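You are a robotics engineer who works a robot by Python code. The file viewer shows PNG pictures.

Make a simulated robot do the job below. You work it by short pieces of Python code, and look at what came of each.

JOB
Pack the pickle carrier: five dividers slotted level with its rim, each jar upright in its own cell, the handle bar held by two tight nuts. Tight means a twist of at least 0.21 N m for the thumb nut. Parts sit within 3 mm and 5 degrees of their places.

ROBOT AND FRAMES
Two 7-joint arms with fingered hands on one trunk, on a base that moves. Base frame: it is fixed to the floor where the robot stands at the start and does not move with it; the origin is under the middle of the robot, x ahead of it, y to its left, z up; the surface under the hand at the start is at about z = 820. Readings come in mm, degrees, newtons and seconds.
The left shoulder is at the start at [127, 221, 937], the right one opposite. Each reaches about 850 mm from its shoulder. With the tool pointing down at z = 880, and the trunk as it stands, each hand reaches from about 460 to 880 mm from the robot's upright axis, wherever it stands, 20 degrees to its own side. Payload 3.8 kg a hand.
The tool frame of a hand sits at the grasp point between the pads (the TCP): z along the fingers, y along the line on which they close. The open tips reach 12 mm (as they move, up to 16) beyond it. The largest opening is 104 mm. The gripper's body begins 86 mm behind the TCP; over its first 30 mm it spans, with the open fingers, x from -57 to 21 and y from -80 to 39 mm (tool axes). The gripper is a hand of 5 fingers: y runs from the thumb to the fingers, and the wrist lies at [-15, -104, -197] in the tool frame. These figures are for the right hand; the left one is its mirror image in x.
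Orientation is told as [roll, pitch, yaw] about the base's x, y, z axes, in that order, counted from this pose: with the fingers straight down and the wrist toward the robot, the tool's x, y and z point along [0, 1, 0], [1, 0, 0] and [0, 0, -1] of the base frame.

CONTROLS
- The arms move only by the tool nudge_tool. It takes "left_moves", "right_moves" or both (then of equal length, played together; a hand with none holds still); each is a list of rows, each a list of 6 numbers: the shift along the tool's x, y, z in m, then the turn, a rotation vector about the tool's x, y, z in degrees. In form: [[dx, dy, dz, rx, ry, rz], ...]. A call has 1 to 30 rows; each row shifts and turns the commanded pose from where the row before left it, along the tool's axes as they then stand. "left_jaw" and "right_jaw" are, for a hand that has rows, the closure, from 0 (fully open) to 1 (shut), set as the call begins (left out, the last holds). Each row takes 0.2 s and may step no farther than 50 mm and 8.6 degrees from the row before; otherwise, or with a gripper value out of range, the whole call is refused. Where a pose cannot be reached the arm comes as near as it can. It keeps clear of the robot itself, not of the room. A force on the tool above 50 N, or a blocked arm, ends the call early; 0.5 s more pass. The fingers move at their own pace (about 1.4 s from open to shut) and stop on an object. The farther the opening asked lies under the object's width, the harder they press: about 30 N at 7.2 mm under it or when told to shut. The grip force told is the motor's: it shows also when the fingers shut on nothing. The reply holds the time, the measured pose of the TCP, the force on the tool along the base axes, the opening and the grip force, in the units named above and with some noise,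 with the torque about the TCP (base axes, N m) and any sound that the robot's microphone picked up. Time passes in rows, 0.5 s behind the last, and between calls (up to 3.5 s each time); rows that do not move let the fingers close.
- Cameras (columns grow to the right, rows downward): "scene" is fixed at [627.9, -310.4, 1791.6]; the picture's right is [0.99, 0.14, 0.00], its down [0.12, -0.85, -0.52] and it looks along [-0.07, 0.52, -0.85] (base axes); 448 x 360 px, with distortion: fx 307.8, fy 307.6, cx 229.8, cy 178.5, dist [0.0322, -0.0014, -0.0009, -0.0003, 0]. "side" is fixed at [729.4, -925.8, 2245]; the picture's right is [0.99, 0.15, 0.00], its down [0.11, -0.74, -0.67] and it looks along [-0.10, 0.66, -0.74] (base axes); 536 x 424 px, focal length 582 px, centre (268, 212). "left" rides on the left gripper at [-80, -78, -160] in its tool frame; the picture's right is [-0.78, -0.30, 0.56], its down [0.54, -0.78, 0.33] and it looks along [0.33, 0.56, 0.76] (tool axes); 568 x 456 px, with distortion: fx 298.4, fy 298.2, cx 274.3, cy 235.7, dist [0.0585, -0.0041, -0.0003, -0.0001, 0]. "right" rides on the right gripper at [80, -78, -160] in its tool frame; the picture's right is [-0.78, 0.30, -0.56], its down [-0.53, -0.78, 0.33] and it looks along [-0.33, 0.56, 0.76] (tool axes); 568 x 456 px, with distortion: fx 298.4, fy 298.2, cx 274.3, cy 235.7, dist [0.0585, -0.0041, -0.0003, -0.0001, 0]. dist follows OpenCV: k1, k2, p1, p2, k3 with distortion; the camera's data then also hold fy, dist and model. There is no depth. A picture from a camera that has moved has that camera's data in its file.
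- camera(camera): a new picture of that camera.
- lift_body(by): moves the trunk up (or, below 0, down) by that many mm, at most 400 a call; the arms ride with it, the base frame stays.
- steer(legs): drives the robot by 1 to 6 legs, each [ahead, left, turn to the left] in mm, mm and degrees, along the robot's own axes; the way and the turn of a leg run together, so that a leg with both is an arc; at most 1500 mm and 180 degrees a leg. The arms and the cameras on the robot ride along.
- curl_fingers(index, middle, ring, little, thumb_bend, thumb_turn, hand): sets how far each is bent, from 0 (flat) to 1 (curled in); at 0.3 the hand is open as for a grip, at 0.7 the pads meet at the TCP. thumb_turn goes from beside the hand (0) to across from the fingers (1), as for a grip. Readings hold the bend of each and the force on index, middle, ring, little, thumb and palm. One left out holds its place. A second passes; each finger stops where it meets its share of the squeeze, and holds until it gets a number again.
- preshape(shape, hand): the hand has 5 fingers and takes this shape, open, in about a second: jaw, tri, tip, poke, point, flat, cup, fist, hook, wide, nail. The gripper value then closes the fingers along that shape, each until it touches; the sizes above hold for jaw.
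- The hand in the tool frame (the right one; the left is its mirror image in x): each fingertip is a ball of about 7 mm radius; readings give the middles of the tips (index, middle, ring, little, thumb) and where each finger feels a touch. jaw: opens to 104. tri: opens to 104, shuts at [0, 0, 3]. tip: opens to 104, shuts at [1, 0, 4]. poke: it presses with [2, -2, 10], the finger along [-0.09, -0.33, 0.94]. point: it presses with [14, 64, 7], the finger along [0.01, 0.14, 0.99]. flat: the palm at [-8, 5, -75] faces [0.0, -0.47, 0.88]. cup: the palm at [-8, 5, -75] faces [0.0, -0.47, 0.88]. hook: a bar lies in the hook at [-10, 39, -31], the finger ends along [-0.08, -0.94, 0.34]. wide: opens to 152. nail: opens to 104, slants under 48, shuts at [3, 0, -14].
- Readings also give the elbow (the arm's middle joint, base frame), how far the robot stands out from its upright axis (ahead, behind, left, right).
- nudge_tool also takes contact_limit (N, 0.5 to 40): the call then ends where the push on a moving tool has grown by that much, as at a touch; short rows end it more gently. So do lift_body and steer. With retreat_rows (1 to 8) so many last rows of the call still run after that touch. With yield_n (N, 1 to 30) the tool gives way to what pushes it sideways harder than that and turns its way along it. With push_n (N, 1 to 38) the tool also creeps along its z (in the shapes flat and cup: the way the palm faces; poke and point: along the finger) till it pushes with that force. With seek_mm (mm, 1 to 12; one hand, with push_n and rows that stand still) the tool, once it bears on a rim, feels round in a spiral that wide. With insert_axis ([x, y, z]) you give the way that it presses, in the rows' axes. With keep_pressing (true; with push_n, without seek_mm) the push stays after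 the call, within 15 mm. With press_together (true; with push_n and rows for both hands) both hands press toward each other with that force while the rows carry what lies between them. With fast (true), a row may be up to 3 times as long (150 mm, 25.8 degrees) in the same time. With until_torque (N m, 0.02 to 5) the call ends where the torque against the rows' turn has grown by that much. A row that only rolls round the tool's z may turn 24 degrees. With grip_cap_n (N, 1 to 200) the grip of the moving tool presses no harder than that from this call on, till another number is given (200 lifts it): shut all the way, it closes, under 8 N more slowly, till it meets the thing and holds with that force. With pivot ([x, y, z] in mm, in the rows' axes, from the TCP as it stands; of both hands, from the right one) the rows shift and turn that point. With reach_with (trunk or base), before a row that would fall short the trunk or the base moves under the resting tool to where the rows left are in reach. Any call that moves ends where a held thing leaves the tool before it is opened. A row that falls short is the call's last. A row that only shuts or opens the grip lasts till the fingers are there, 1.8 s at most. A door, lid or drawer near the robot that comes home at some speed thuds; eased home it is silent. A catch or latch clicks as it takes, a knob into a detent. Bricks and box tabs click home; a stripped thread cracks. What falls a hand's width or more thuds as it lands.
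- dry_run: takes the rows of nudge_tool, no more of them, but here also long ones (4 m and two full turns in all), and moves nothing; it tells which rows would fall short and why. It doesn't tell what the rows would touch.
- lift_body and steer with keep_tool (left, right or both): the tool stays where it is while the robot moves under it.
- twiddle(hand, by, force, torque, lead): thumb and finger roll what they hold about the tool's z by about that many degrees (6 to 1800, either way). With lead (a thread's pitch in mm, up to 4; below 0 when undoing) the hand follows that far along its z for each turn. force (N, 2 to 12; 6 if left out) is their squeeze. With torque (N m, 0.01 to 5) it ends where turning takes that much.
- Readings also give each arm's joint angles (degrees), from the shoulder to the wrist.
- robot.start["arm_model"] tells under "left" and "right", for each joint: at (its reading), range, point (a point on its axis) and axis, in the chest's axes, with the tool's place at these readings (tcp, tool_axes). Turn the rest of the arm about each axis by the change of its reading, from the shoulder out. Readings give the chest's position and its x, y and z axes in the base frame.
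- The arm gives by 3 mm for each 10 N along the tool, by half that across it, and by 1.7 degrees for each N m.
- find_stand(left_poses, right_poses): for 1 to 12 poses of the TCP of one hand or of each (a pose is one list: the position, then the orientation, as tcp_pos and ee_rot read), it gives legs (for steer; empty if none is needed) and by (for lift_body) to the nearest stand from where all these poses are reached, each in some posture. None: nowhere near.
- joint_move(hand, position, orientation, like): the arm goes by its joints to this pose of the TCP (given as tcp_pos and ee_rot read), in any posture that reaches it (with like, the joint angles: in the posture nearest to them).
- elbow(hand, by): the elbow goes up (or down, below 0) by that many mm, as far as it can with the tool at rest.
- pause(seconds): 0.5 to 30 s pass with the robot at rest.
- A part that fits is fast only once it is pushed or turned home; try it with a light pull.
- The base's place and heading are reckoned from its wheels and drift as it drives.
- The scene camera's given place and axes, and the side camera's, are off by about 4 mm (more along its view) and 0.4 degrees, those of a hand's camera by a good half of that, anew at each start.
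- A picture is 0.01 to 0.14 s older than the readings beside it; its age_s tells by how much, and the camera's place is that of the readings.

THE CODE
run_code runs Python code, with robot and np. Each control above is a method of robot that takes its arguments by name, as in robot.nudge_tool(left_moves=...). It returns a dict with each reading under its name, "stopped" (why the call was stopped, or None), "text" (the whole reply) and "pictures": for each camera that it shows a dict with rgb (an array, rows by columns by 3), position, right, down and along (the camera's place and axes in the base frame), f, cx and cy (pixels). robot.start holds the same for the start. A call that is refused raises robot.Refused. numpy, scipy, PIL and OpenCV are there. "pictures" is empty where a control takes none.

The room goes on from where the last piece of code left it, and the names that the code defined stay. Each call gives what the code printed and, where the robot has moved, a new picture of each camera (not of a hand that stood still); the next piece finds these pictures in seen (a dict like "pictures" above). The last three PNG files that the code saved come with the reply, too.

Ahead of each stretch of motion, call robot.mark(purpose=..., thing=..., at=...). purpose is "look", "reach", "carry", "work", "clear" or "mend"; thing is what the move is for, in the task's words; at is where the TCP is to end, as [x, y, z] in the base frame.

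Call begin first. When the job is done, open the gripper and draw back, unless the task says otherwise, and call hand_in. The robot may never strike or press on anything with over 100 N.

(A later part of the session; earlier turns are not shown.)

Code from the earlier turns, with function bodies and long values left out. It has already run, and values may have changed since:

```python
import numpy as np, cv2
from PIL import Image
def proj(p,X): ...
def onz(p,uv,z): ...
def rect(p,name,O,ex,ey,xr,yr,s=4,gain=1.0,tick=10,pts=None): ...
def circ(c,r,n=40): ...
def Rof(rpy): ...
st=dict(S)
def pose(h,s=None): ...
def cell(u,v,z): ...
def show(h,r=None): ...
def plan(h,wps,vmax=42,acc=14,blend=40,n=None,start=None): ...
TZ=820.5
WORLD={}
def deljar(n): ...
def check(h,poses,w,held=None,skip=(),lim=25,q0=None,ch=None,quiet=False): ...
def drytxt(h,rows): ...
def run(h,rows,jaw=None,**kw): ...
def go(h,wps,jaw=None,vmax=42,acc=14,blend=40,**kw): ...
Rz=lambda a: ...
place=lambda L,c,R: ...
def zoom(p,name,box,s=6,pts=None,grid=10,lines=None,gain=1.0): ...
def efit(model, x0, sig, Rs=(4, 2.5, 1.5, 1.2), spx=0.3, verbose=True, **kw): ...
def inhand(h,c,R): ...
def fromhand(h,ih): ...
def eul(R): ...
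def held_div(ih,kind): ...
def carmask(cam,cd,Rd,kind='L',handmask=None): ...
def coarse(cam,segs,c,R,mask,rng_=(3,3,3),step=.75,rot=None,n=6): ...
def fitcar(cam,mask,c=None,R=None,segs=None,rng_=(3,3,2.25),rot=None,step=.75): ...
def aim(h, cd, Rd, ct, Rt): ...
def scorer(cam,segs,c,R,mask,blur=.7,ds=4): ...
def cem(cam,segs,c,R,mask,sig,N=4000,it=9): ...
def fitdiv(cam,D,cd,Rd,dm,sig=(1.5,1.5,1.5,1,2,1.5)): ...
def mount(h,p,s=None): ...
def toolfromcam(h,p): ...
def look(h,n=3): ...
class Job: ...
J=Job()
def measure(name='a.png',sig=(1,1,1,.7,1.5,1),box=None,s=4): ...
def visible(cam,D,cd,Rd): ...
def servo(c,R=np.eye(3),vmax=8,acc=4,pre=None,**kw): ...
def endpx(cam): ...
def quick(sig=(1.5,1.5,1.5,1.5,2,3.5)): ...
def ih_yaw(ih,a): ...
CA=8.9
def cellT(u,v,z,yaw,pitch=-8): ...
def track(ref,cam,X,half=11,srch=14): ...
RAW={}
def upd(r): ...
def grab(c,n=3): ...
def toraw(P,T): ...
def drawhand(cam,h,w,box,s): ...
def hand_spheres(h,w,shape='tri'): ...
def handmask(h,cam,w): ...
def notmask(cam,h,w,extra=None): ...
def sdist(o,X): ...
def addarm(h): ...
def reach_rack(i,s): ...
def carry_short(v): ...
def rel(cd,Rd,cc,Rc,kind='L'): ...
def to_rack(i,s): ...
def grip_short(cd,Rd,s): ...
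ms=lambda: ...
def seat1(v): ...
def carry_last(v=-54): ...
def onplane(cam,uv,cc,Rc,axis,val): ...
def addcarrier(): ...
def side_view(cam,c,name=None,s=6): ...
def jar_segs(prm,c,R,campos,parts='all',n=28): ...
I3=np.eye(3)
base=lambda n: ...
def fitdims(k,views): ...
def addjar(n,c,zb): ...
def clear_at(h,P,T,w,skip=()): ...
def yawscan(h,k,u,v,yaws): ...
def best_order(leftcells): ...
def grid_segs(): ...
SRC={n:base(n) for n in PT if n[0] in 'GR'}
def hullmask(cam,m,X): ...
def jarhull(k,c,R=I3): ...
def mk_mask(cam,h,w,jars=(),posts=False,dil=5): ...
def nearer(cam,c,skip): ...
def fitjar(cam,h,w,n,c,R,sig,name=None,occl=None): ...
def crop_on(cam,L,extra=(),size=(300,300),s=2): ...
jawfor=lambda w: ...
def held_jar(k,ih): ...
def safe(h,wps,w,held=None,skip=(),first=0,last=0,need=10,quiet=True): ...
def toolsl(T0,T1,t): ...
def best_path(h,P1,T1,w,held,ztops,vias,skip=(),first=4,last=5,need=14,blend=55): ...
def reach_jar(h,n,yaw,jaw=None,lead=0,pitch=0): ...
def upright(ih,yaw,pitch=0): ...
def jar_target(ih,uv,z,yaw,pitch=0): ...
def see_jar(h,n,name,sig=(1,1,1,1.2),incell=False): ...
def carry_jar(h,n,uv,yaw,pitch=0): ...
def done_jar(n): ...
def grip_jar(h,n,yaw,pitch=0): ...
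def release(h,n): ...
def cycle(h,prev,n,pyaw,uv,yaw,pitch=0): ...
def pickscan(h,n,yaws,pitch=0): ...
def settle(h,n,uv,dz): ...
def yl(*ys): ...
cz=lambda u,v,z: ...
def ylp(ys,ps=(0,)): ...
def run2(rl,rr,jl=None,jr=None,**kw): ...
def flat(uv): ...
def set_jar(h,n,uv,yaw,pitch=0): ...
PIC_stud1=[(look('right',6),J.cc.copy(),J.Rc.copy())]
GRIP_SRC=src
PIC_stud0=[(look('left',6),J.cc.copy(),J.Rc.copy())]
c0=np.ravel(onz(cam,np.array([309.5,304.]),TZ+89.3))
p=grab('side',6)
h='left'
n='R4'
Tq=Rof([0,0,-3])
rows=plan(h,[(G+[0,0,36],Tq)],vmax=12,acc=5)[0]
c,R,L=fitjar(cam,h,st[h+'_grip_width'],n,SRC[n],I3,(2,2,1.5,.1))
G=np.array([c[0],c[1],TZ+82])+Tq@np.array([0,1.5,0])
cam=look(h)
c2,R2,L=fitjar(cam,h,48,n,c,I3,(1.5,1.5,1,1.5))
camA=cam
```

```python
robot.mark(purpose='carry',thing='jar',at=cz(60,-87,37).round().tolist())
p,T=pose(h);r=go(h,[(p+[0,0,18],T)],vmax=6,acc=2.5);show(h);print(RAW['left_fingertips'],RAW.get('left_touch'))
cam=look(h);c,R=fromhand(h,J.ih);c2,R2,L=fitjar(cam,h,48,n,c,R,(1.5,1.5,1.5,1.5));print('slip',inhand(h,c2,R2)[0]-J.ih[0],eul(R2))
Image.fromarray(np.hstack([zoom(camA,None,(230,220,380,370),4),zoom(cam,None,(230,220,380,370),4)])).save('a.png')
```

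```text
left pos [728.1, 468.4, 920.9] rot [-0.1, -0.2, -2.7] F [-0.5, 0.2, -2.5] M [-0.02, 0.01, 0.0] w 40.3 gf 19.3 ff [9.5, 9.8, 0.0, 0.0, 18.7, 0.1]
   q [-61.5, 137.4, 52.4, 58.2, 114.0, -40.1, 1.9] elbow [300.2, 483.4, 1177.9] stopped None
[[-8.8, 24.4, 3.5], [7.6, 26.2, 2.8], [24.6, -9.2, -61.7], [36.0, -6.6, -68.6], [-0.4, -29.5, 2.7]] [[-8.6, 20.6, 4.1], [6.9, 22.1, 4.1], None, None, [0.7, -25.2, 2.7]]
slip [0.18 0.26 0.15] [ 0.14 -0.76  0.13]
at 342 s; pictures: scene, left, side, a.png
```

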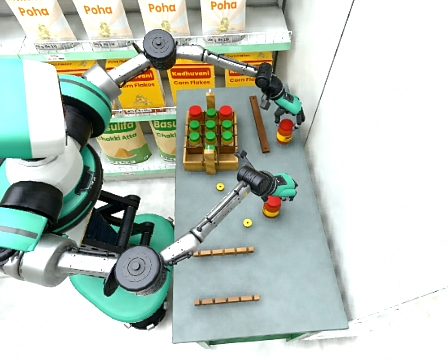

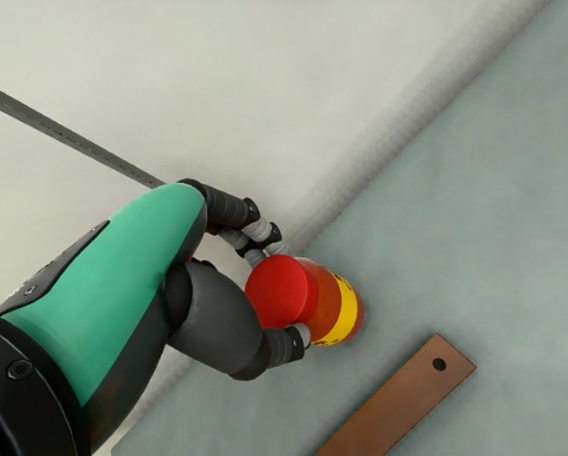

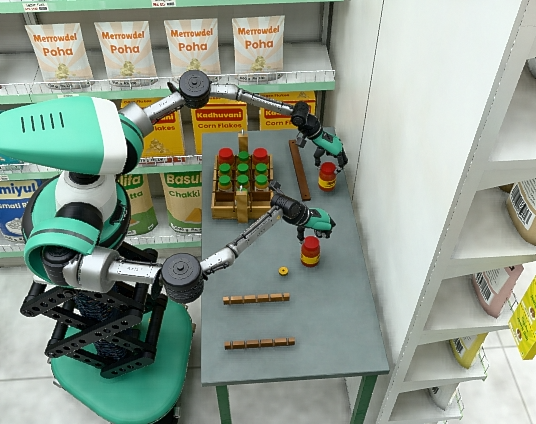

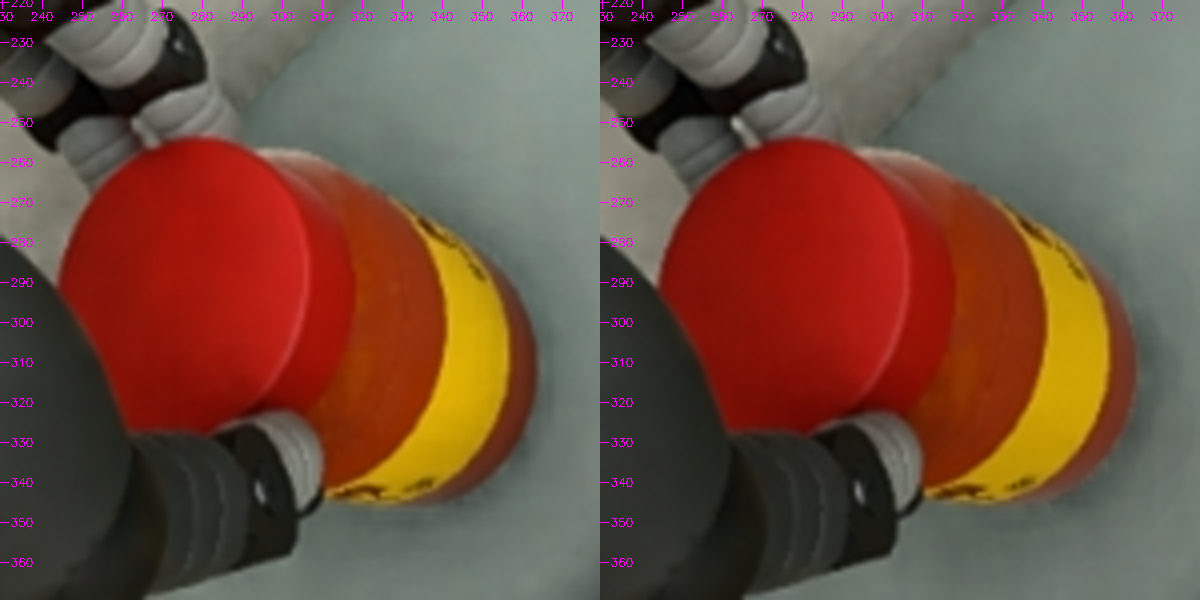

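```python
deljar('R4');J.ih=inhand(h,c2,R2);J.cc=np.array([453.3,420.9,875.]);J.Rc=Rz(8.75)
P1,T1=jar_target(J.ih,(60,-87),10,CA-42);p,T=pose(h)
v1=cell(150,-98,P1[2]+3)
wps=[(v1,toolsl(T,T1,.75),50),(P1,T1)]
rows,ps=plan(h,wps,vmax=24,acc=4.5);print(len(rows),drytxt(h,rows))
b,q=check(h,plan(h,wps,vmax=8,acc=8)[1],48,held_jar('R',J.ih),lim=22)
if min(v[0] for v in b.values())>7:
    r=run(h,rows);show(h);SRC.pop('R4',0)
    if not r['stopped']: see_jar(h,'R4','b.png')
```

```text
16 every row is in reach
33 rows; q [-26. 110.  36. 116. 105. -45.  -1.] elbow [ 158.  562. 1203.] margin (6, 1, 0) err 0.0 near {'table': (20.0, 0, (-6, -25, 78)), 'bar': (17.9, 4, (-6, -25, 78)), 'wu1': (10.8, 31, (13, 20, 78)), 'wv-1': (11.6, 29, (-19, 14, 78)), 'X-': (12.7, 32, (16, -20, 78)), 'G7': (9.9, 32, (16, -20, 78)), 'G7l': (13.8, 32, (16, -20, 61)), 'D+': (11.3, 32, (-16, -19, 78)), 'G8': (10.4, 32, (-16, -19, 78)), 'G8l': (14.3, 32, (-16, -19, 61))}
left pos [525.6, 341.9, 967.9] rot [-0.2, 0.4, -33.0] F [-0.7, 0.1, -0.8] M [-0.02, -0.01, 0.02] w 40.1 gf 19.0 ff [9.5, 9.7, 0.0, 0.0, 18.5, 0.1]
   q [-34.4, 107.0, 46.6, 115.6, 101.7, -49.3, 0.1] elbow [156.6, 567.9, 1181.1] stopped None
  slip [-0.45  0.01  0.  ]
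  carrier [452.46 421.8  874.56] [-0.19 -0.05  8.69] | jar base [ 60.3  -88.63  10.09] lid [ 60.74 -88.17  99.38]
at 345 s; pictures: scene, left, side, b.png
```

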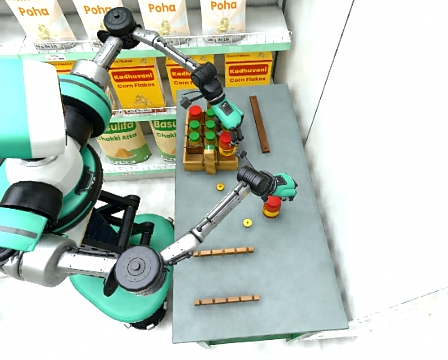

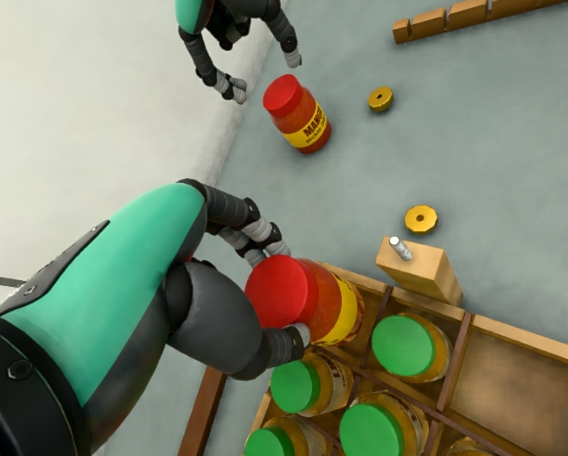

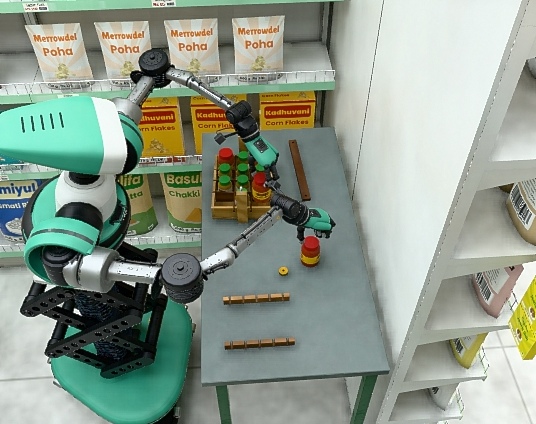

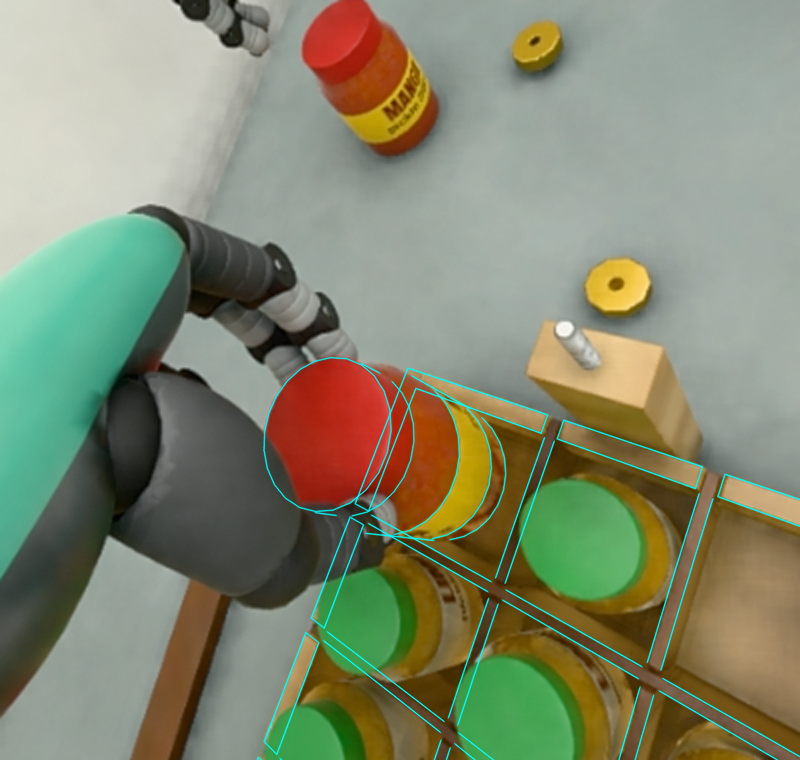

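```python
PIC_stud0.append((look('left',6),J.cc.copy(),J.Rc.copy()))
print(set_jar('left','R4',(60,-87),-42))
PIC_stud0.append((look('left',6),J.cc.copy(),J.Rc.copy()))
```

```text
STOPPED stopped in row 13 (left hand): the force on the tool changed by as much as was asked; the commanded pose now lies on the row's line, as far along as the tool got
left pos [524.7, 344.0, 912.8] rot [-0.0, 0.8, -33.1] F [-0.8, -0.3, -1.3] M [-0.04, 0.01, -0.02] w 40.1 gf 19.2 ff [9.5, 9.8, 0.0, 0.1, 18.9, 0.0]
   q [-40.2, 106.7, 44.2, 116.6, 95.6, -42.9, 1.4] elbow [162.7, 567.1, 1171.1] stopped stopped in row 13 (left hand): the force on the tool changed by as much as was asked; the commanded pose now lies on the row's line, as far along as the tool got
  carrier [452.43 421.04 873.96] [-0.33  0.17  8.63] | jar base [ 58.17 -85.81 -43.89] lid [ 58.5  -86.17  45.41]
True
at 349 s; pictures: scene, left, side, c.png
```

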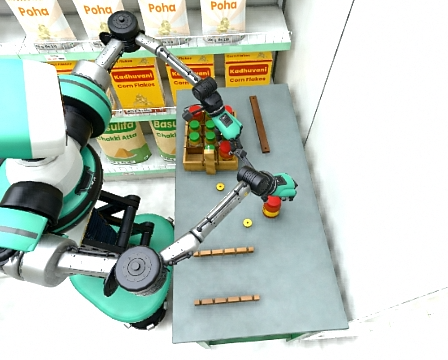

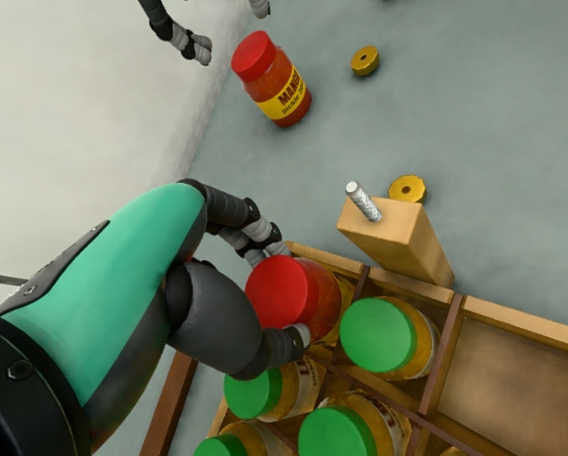

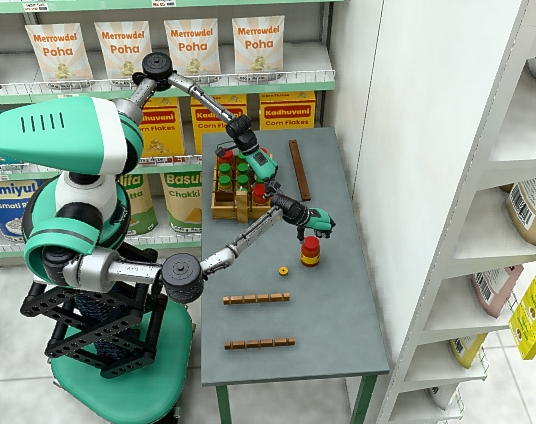

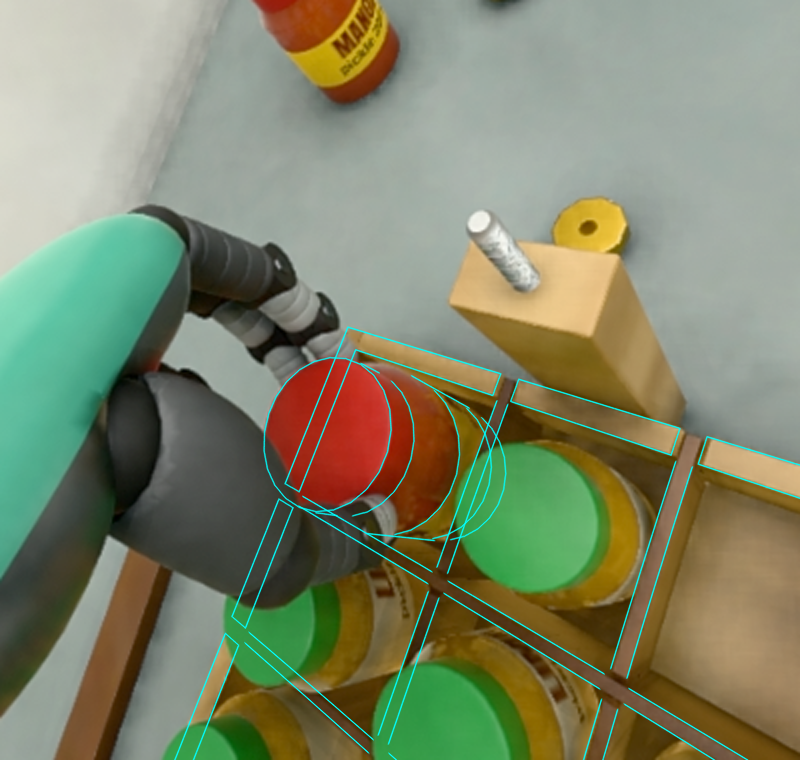

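```python
settle('left','R4',(60,-87),-0.8)
BARC=np.array([627.85,550.95,TZ+12]);Tb=Rof([0,0,15.6])
print(WORLD['bar'],clear_at('left',BARC,Tb,44,skip=('bar','table')))
if release('left','R4'):
    rows=best_path('left',BARC+[0,0,36],Tb,55,None,(965,990,1015),[[],[np.array([600,420,0.])]])
    if rows:
        robot.mark(purpose='reach',thing='handle bar',at=BARC.round().tolist())
        r=run('left',rows,jaw=jawfor(48));show('left');addarm('left')
```

```text
left pos [525.5, 343.2, 913.5] rot [-0.0, 0.8, -33.1] F [-1.4, -0.4, -0.5] M [0.0, -0.01, 0.0] w 40.1 gf 19.2 ff [9.5, 9.8, 0.1, 0.0, 19.2, 0.0]
   q [-40.3, 107.1, 44.2, 116.3, 95.7, -42.6, 1.5] elbow [165.6, 565.8, 1170.4] stopped None
  carrier [452.21 421.06 874.11] [-0.34  0.2   8.56] | jar base [ 59.71 -86.95 -44.25] lid [ 59.91 -87.25  45.05]
('box', array([628. , 551. , 826.5]), 15.6, array([ 14., 148.,   6.])) (np.float64(33.39093577914561), 'R3l')
  path z 965 n 13 clear 15.5 R4l
left pos [626.0, 552.3, 872.4] rot [0.1, 0.0, 15.5] F [0.2, 0.5, -0.1] M [0.02, -0.01, -0.02] w 48.1 gf 0.0 ff [0.0, 0.0, 0.0, 0.0, 0.0, 0.1]
   q [-48.0, 117.7, 36.5, 83.8, 84.8, -35.7, 37.6] elbow [212.6, 547.2, 1180.3] stopped None
at 354 s; pictures: scene, left, side, c.png
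```

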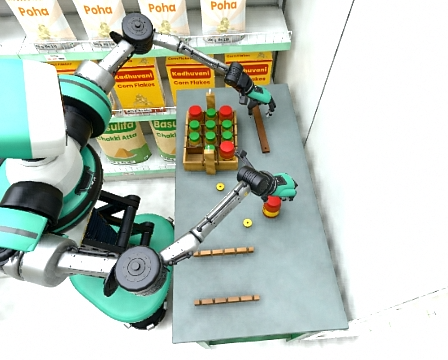

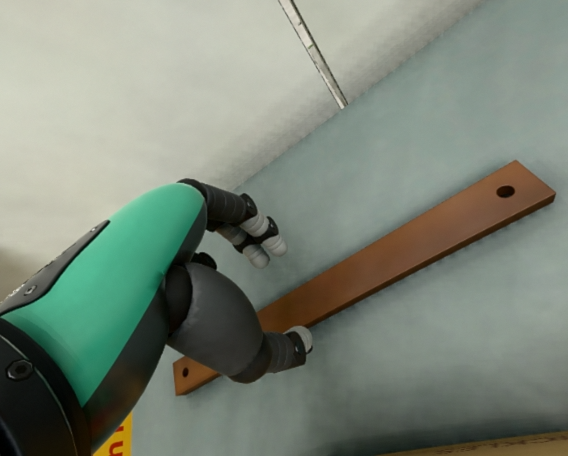

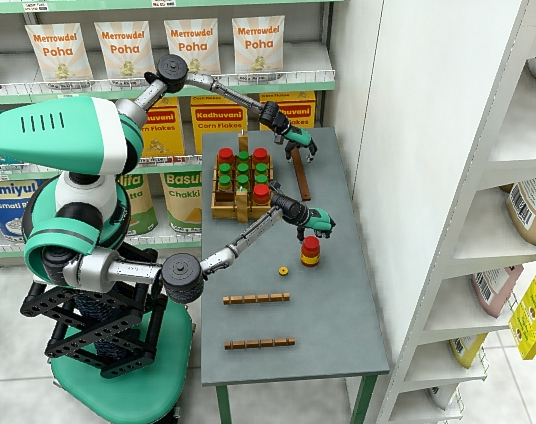

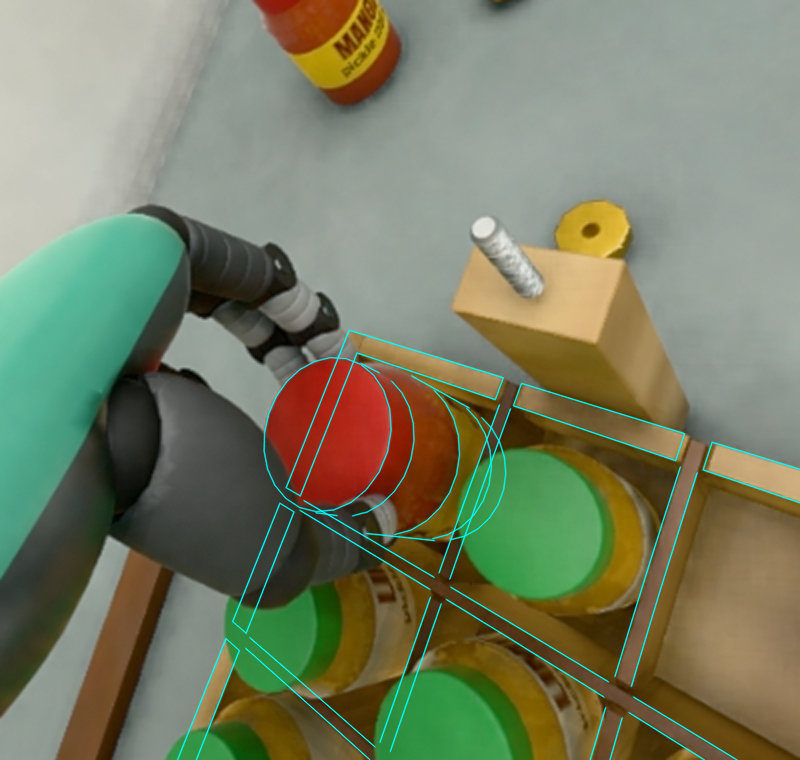

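```python
camBar0=look('left',8)
src=GRIP_SRC.replace("20 if k=='G' else 24","20");exec(src)
robot.mark(purpose='reach',thing='jar',at=[703,161,902])
ok=grip_jar('right','R2',35);print(ok,RAW['right_fingertips'],RAW.get('right_touch'))
h='right';deljar('R2');J.cc=np.array([452.6,420.7,873.]);J.Rc=Rz(8.9)
for yaw in (45,50,55):
    P1,T1=jar_target(J.ih,(-60,-87),10,CA+yaw);P0,_=jar_target(J.ih,(-60,-87),-45,CA+yaw)
    print(yaw,end=' ');check(h,[(P1+[0,0,z],T1) for z in (0,0,0,0,-25)]+[(P0,T1)],55,None,lim=25)
```

```text
jar at [701.08 161.43 818.18] vs [702.87 160.89 820.5 ]
right pos [701.2, 160.2, 901.3] rot [0.0, 0.1, 34.8] F [-0.3, -0.9, 0.4] M [0.01, -0.01, -0.02] w 40.9 gf 18.1 ff [9.1, 8.9, 0.0, 0.0, 18.0, 0.0]
   q [95.5, 12.3, -86.7, 63.9, 70.2, -56.1, 25.3] elbow [415.3, -164.9, 1099.4] stopped None
  held: moved [-0.12 -1.82 -0.22] tilt [0.37 0.25] in hand [-0.2  -0.67 83.23]
True [[9.1, 25.5, 3.5], [-8.1, 25.8, 3.1], [-24.7, -8.7, -62.8], [-35.8, -7.9, -66.9], [-0.5, -28.6, 3.3]] [[8.0, 21.9, 4.4], [-7.3, 22.6, 4.1], None, None, [-0.2, -25.3, 3.1]]
45 6 rows; q [100.  -2. -92.  98.  59. -66.  58.] elbow [ 408.  -90. 1122.] margin (21, 2, 5) err 0.0 near {'post-1': (13.0, 5, (-43, 17, -43)), 'stud-1': (18.8, 5, (-47, 15, -76)), 'G5': (16.9, 5, (7, 34, 4)), 'G5l': (9.0, 5, (7, 34, 4)), 'G6l': (19.5, 5, (8, 42, -6)), 'G8': (16.2, 5, (-10, 34, 4)), 'G8l': (7.1, 5, (-10, 34, 4))}
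50 6 rows; q [ 99.  -1. -92.  98.  61. -63.  51.] elbow [ 409.  -95. 1118.] margin (21, 2, 0) err 0.0 near {'post-1': (15.4, 5, (-39, 4, -44)), 'stud-1': (21.2, 5, (-47, 15, -76)), 'G5': (15.7, 5, (7, 34, 4)), 'G5l': (6.3, 5, (7, 34, 4)), 'G6l': (20.4, 5, (-10, 42, -13)), 'G8': (17.6, 5, (-10, 34, 4)), 'G8l': (10.1, 5, (-10, 34, 4))}
55 6 rows; q [ 99.  -0. -91.  97.  63. -61.  44.] elbow [ 410. -100. 1115.] margin (22, 2, 0) err 0.0 near {'post-1': (17.0, 5, (-39, 4, -44)), 'stud-1': (24.3, 5, (-47, 15, -76)), 'G5': (14.8, 5, (7, 34, 4)), 'G5l': (3.8, 5, (7, 34, 4)), 'G6l': (20.1, 5, (-10, 42, -13)), 'G8': (19.4, 5, (-10, 34, 4)), 'G8l': (13.1, 5, (-10, 34, 4))}
at 358 s; pictures: scene, right, side, a.png
```

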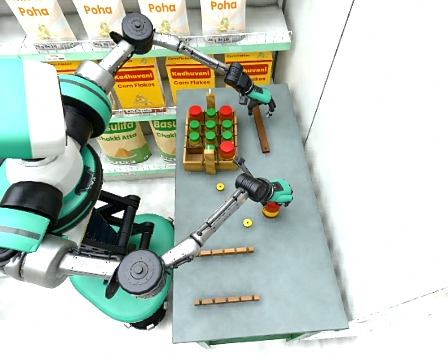

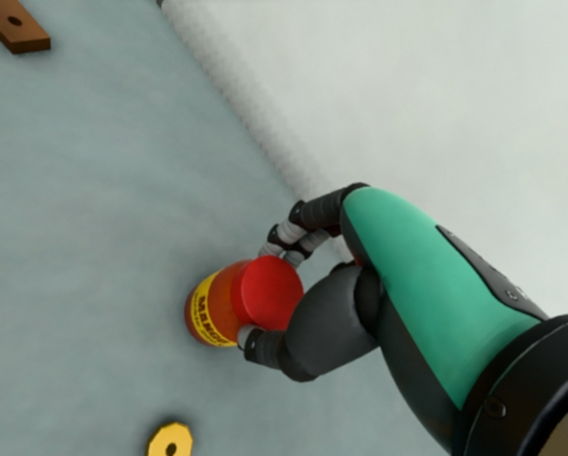

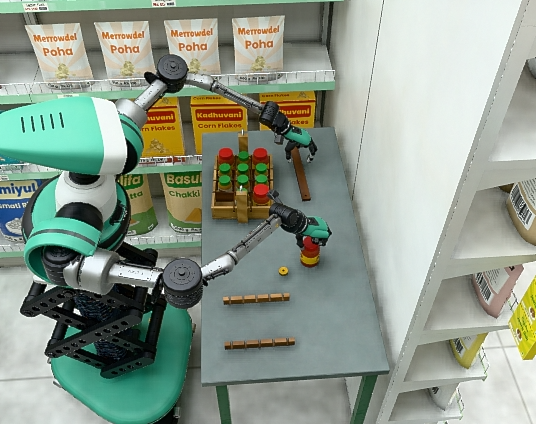

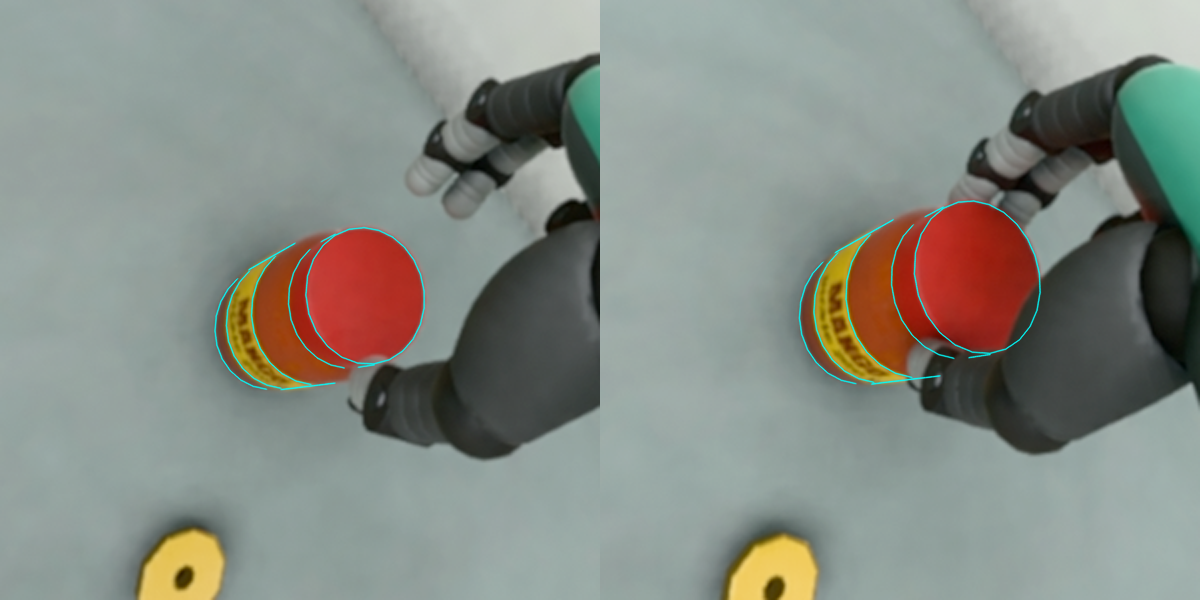

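```python
P1,T1=jar_target(J.ih,(-60,-87),10,CA+46);p,T=pose(h)
wps=[(p+[0,0,34],T,22),(cell(-66,-205,P1[2]+3),T1,70),(P1,T1)]
rows,ps=plan(h,wps,vmax=28,acc=4);print(len(rows),drytxt(h,rows),np.round([np.linalg.norm(r[:3])*1000 for r in rows]))
b,q=check(h,plan(h,wps,vmax=8,acc=8)[1][2:],48,held_jar('R',J.ih),lim=22)
if min(v[0] for v in b.values())>7:
    robot.mark(purpose='carry',thing='jar',at=cz(-60,-87,37).round().tolist())
    r=run(h,rows);show(h);SRC.pop('R2',0)
    if not r['stopped']: see_jar(h,'R2','b.png');PIC_R0=[(look('right',6),J.cc.copy(),J.Rc.copy())]
```

```text
22 every row is in reach [ 3.  7. 10. 14. 18. 22. 26. 27. 27. 27. 27. 27. 27. 27. 27. 26. 22. 18. 14. 10.  7.  3.]
51 rows; q [107.  -2. -88.  97.  67. -68.  54.] elbow [ 406.  -92. 1157.] margin (21, 2, 50) err 0.0 near {'table': (18.6, 0, (-25, 0, 80)), 'post-1': (13.4, 40, (-10, 31, 4)), 'stud-1': (11.7, 40, (-10, 44, -21)), 'wv-1': (8.7, 49, (-14, -21, 80)), 'wu-1': (9.3, 50, (18, -17, 80)), 'D-': (11.6, 50, (-14, 20, 80)), 'G8': (8.3, 49, (-14, 20, 80)), 'G8l': (12.3, 49, (-14, 20, 63)), 'X-': (10.7, 50, (18, 16, 80)), 'G5': (9.0, 50, (18, 16, 80)), 'G5l': (13.0, 50, (18, 16, 80))}
right pos [404.9, 324.9, 968.5] rot [-0.6, -0.1, 55.1] F [-0.5, 0.5, -1.9] M [0.0, 0.0, 0.0] w 40.6 gf 17.6 ff [9.2, 8.9, 0.0, 0.0, 17.6, 0.0]
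   q [103.2, -1.7, -86.0, 98.2, 64.7, -69.9, 53.3] elbow [405.2, -93.3, 1141.7] stopped None
  slip [ 0.6  -0.29 -1.56]
  carrier [451.84 421.09 873.66] [-0.01 -0.05  8.69] | jar base [-61.13 -89.39  11.37] lid [-61.44 -89.67 100.67]
at 363 s; pictures: scene, right, side, b.png
```

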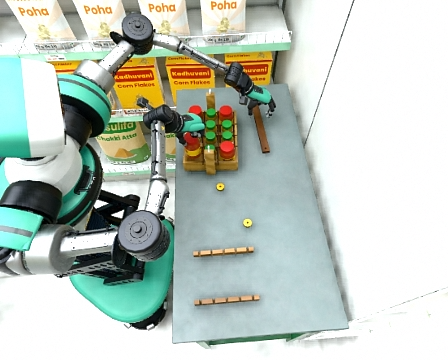

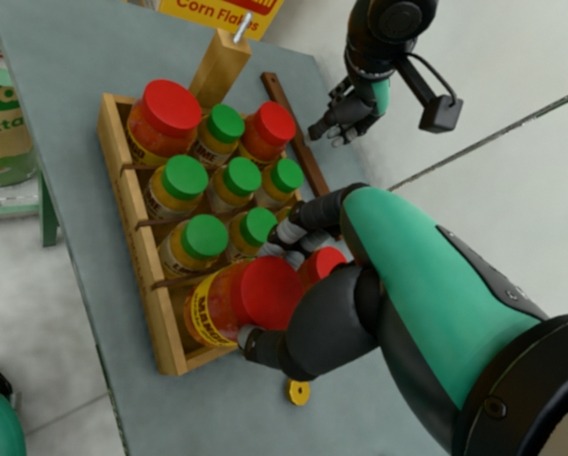

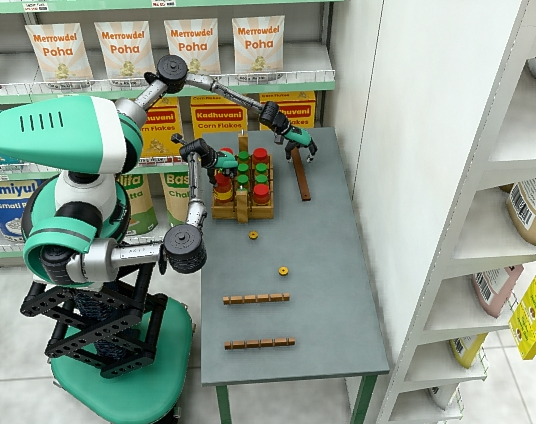

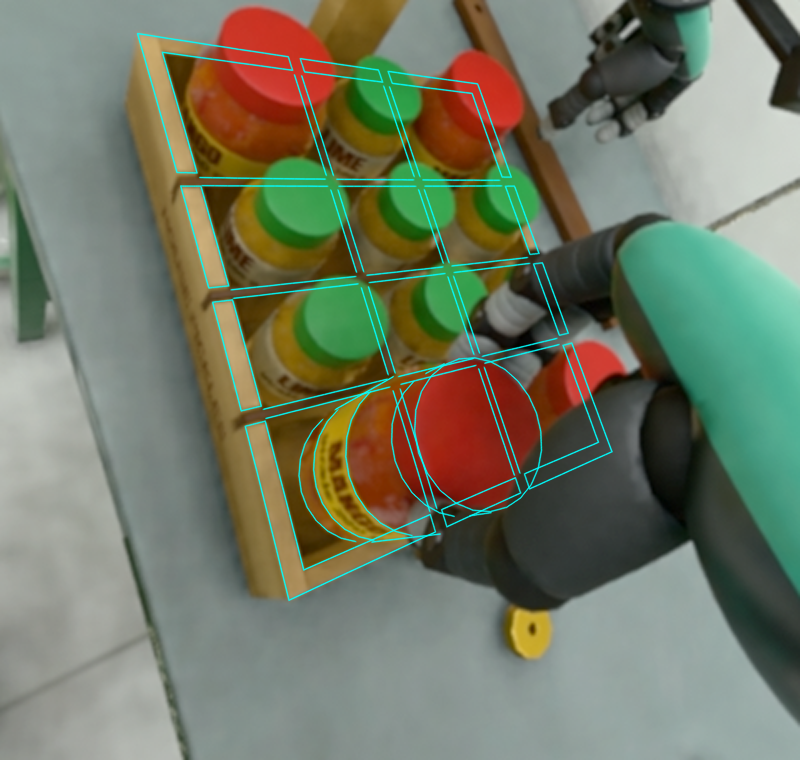

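```python
print(set_jar('right','R2',(-60,-87),46))
```

```text
STOPPED stopped in row 13 (right hand): the force on the tool changed by as much as was asked; the commanded pose now lies on the row's line, as far along as the tool got
right pos [407.2, 328.1, 913.5] rot [0.0, 0.2, 55.2] F [0.5, 0.9, -0.8] M [0.0, 0.03, -0.01] w 40.6 gf 18.7 ff [9.3, 9.2, 0.1, 0.1, 17.8, 0.0]
   q [99.5, -2.3, -91.4, 97.4, 59.9, -65.7, 55.4] elbow [409.3, -90.4, 1117.1] stopped stopped in row 13 (right hand): the force on the tool changed by as much as was asked; the commanded pose now lies on the row's line, as far along as the tool got
  carrier [451.3  422.04 873.86] [-0.38  0.    8.64] | jar base [-59.6  -85.42 -44.21] lid [-59.15 -86.01  45.09]
True
at 366 s; pictures: scene, right, side, c.png
```

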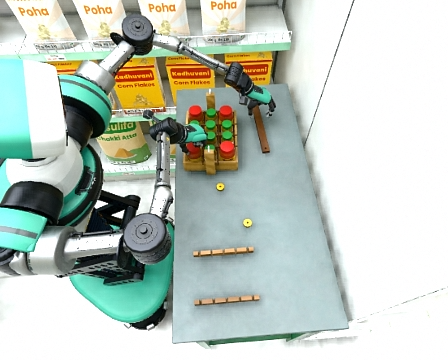

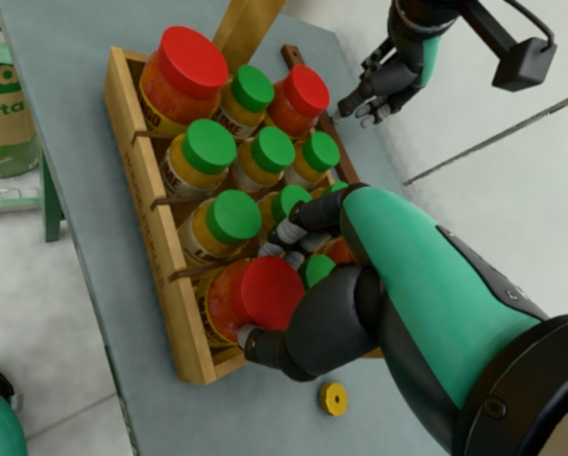

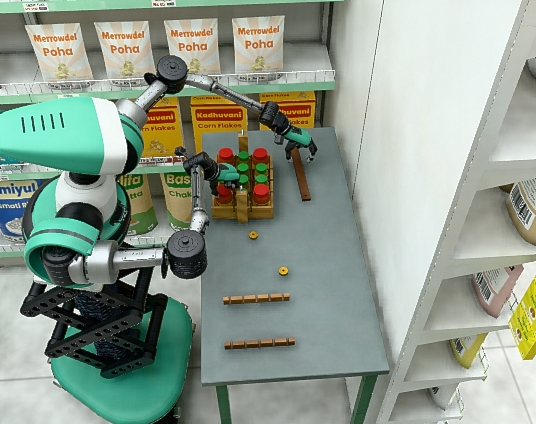

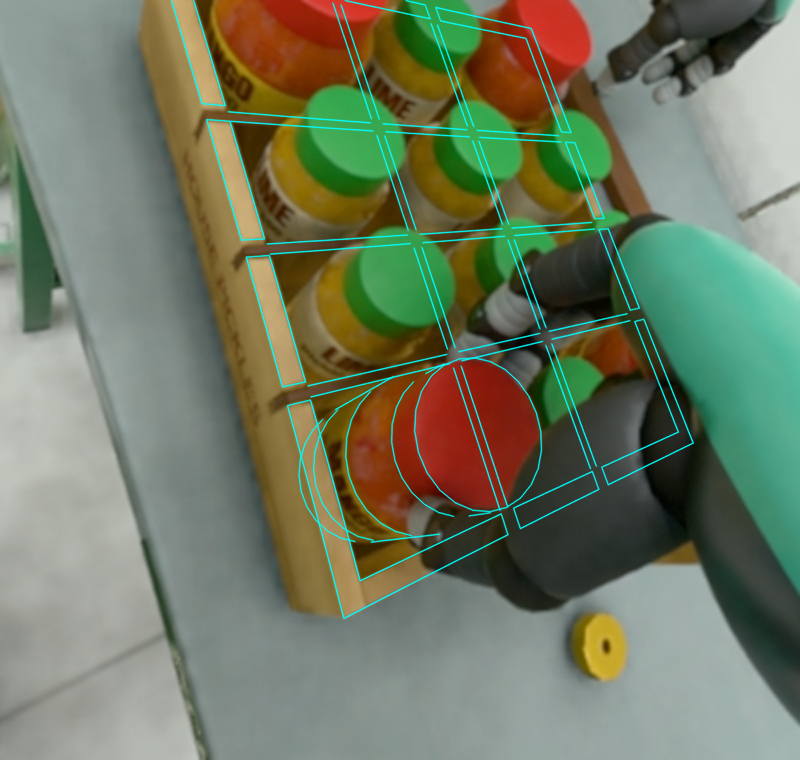

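```python
def zat(cam,X,half,s,**kw):
    a=proj(cam,np.array(X,float))[0];x0=int(np.clip(a[0]-half,0,568-2*half));y0=int(np.clip(a[1]-half,0,456-2*half))
    return zoom(cam,None,(x0,y0,x0+2*half,y0+2*half),s,**kw)
ims=[zat(c,cc+Rc@[0,-135,92],35,7) for c,cc,Rc in (PIC_stud0[0],PIC_stud0[1],PIC_stud0[3])]
ims2=[zat(PIC_stud1[0][0],PIC_stud1[0][1]+PIC_stud1[0][2]@[0,135,92],35,7),zat(PIC_stud0[1][0],[518,228,828],35,7),zat(PIC_stud0[3][0],[629,102,828],35,7)]
Image.fromarray(np.vstack([np.hstack(ims),np.hstack(ims2)])).save('a.png')
Ub=np.array([np.cos(np.radians(15.6)),np.sin(np.radians(15.6)),0]);Vb=np.array([-Ub[1],Ub[0],0])
i1=rect(camBar0,None,BARC,Ub,Vb,(-25,25),(-160,-110),s=12,gain=1.4,tick=5);i2=rect(camBar0,None,BARC,Ub,Vb,(-25,25),(110,160),s=12,gain=1.4,tick=5)
Image.fromarray(np.hstack([i1,i2])).save('b.png')
```

```text
at 366 s; pictures: a.png, b.png
```

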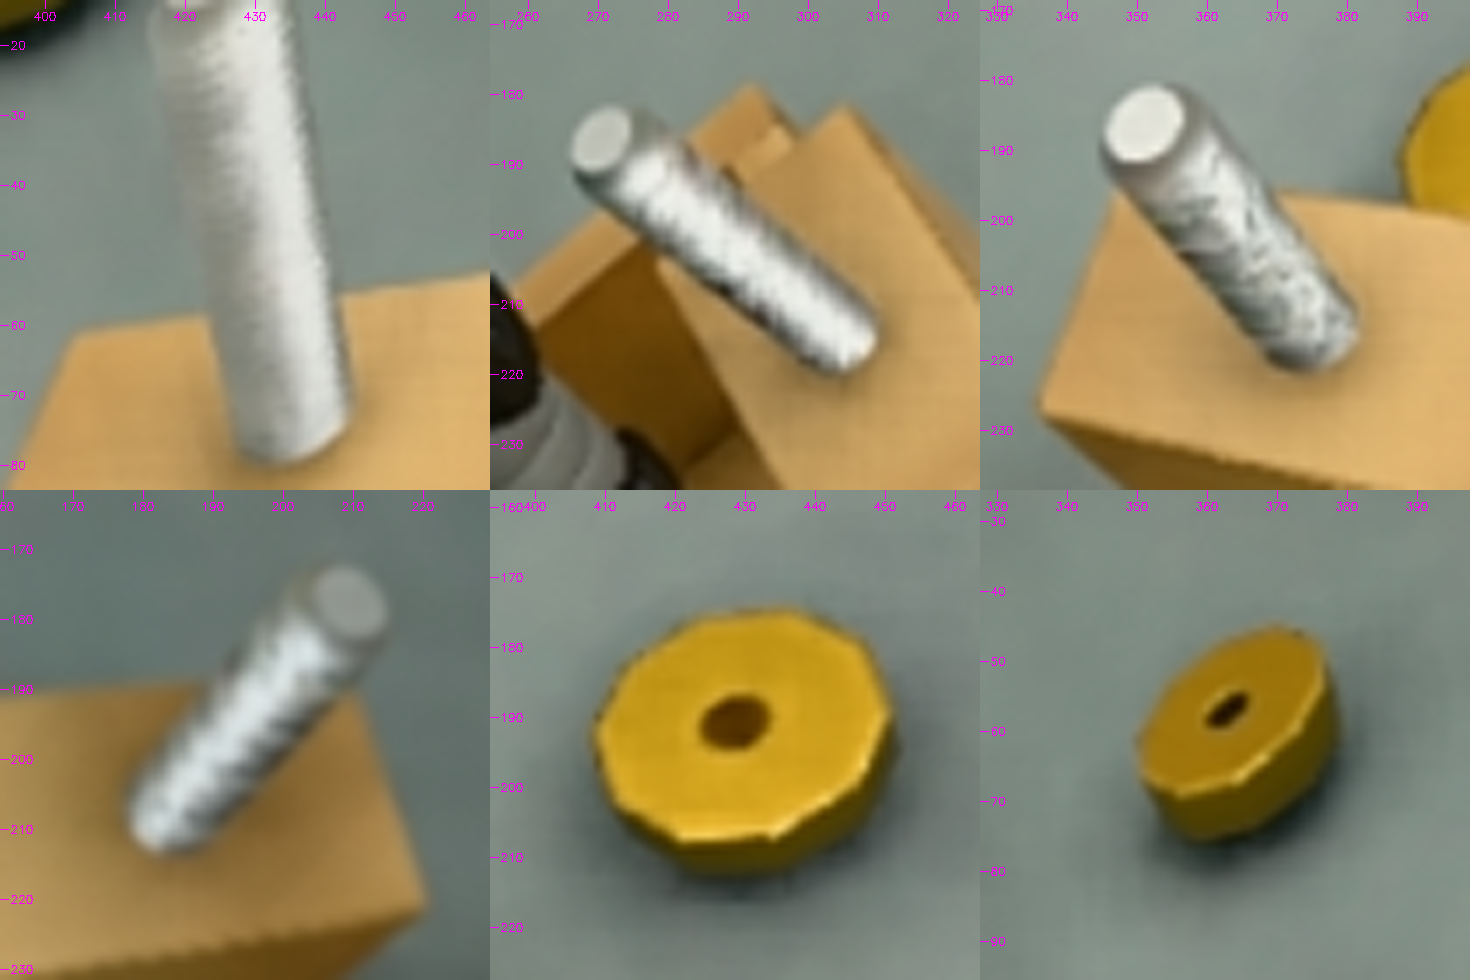

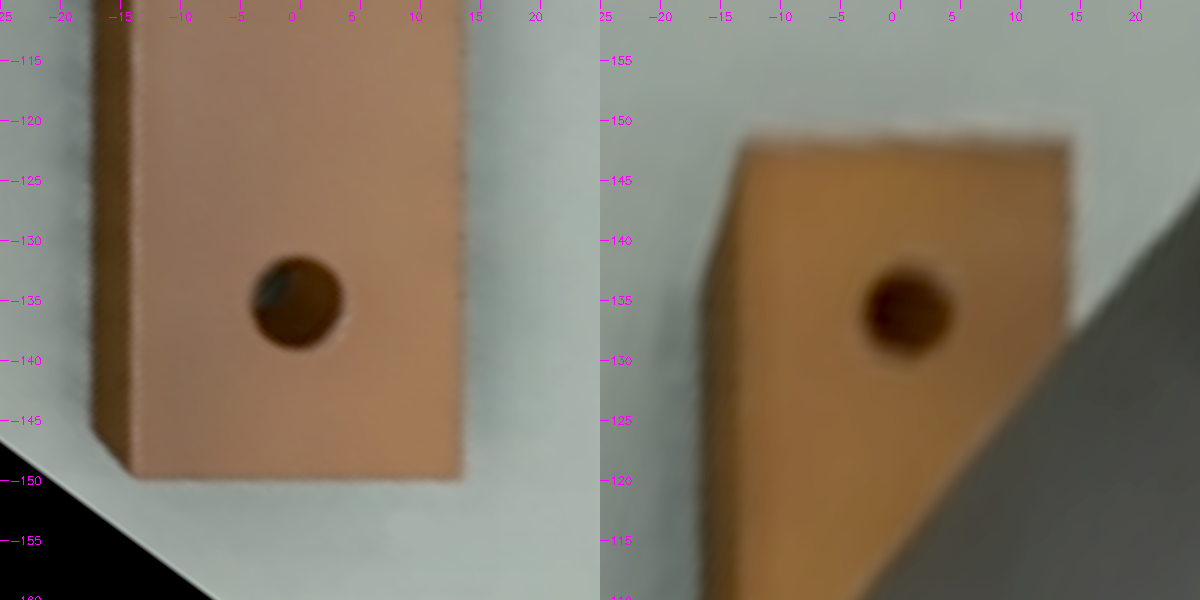

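```python
def ring(c,r,n=16,a0=0,a1=360):
    t=np.radians(np.linspace(a0,a1,n+1));P=np.c_[c[0]+r*np.cos(t),c[1]+r*np.sin(t),np.full(n+1,c[2])];return np.stack([P[:-1],P[1:]],1)
def poly(P,close=True):
    P=np.array(P,float);Q=np.roll(P,-1,0);S=np.stack([P,Q],1);return S if close else S[:-1]
def post_segs(x,s,camc):
    u,v,zt,hu,hv,zs,rs,rt=x;v=s*v
    S=[poly([[u-hu,v-hv,zt],[u+hu,v-hv,zt],[u+hu,v+hv,zt],[u-hu,v+hv,zt]]),ring([u,v,zs],rt,6)]
    d=np.array([u,v])-camc[:2];d/=np.linalg.norm(d);nn=np.array([-d[1],d[0]])
    for sg in (1,-1):
        a=np.array([u,v])+sg*rs*nn;S.append(np.array([[[*a,zt+2],[*a,zs-2.5]]]))
    return np.vstack(S)
def mdl(x,PP,s): return [(c,place(post_segs(x,s,Rc.T@(c['position']-cc)),cc,Rc)) for c,cc,Rc in PP]
x0=[0,135,78.5,15.5,9,108,3,2.3]
xs=efit(lambda x:mdl(x,PIC_stud0,-1),x0,[2,2,2,1,1,2,.5,.5],Rs=(4,3,2,1.5),test=None)
ims=[zat(c,cc+Rc@[0,-135,90],55,4,lines=m[1]) for (c,cc,Rc),m in zip(PIC_stud0,mdl(xs,PIC_stud0,-1))]
Image.fromarray(np.hstack(ims)).save('a.png')
```

```text
n [179, 125, 106, 143] mad px 0.33 x [ -0.56 135.18  79.37  15.83   8.63 107.7    2.57   2.22] sd [0.02 0.02 0.03 0.02 0.01 0.04 0.02 0.04]
at 366 s; pictures: a.png
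```

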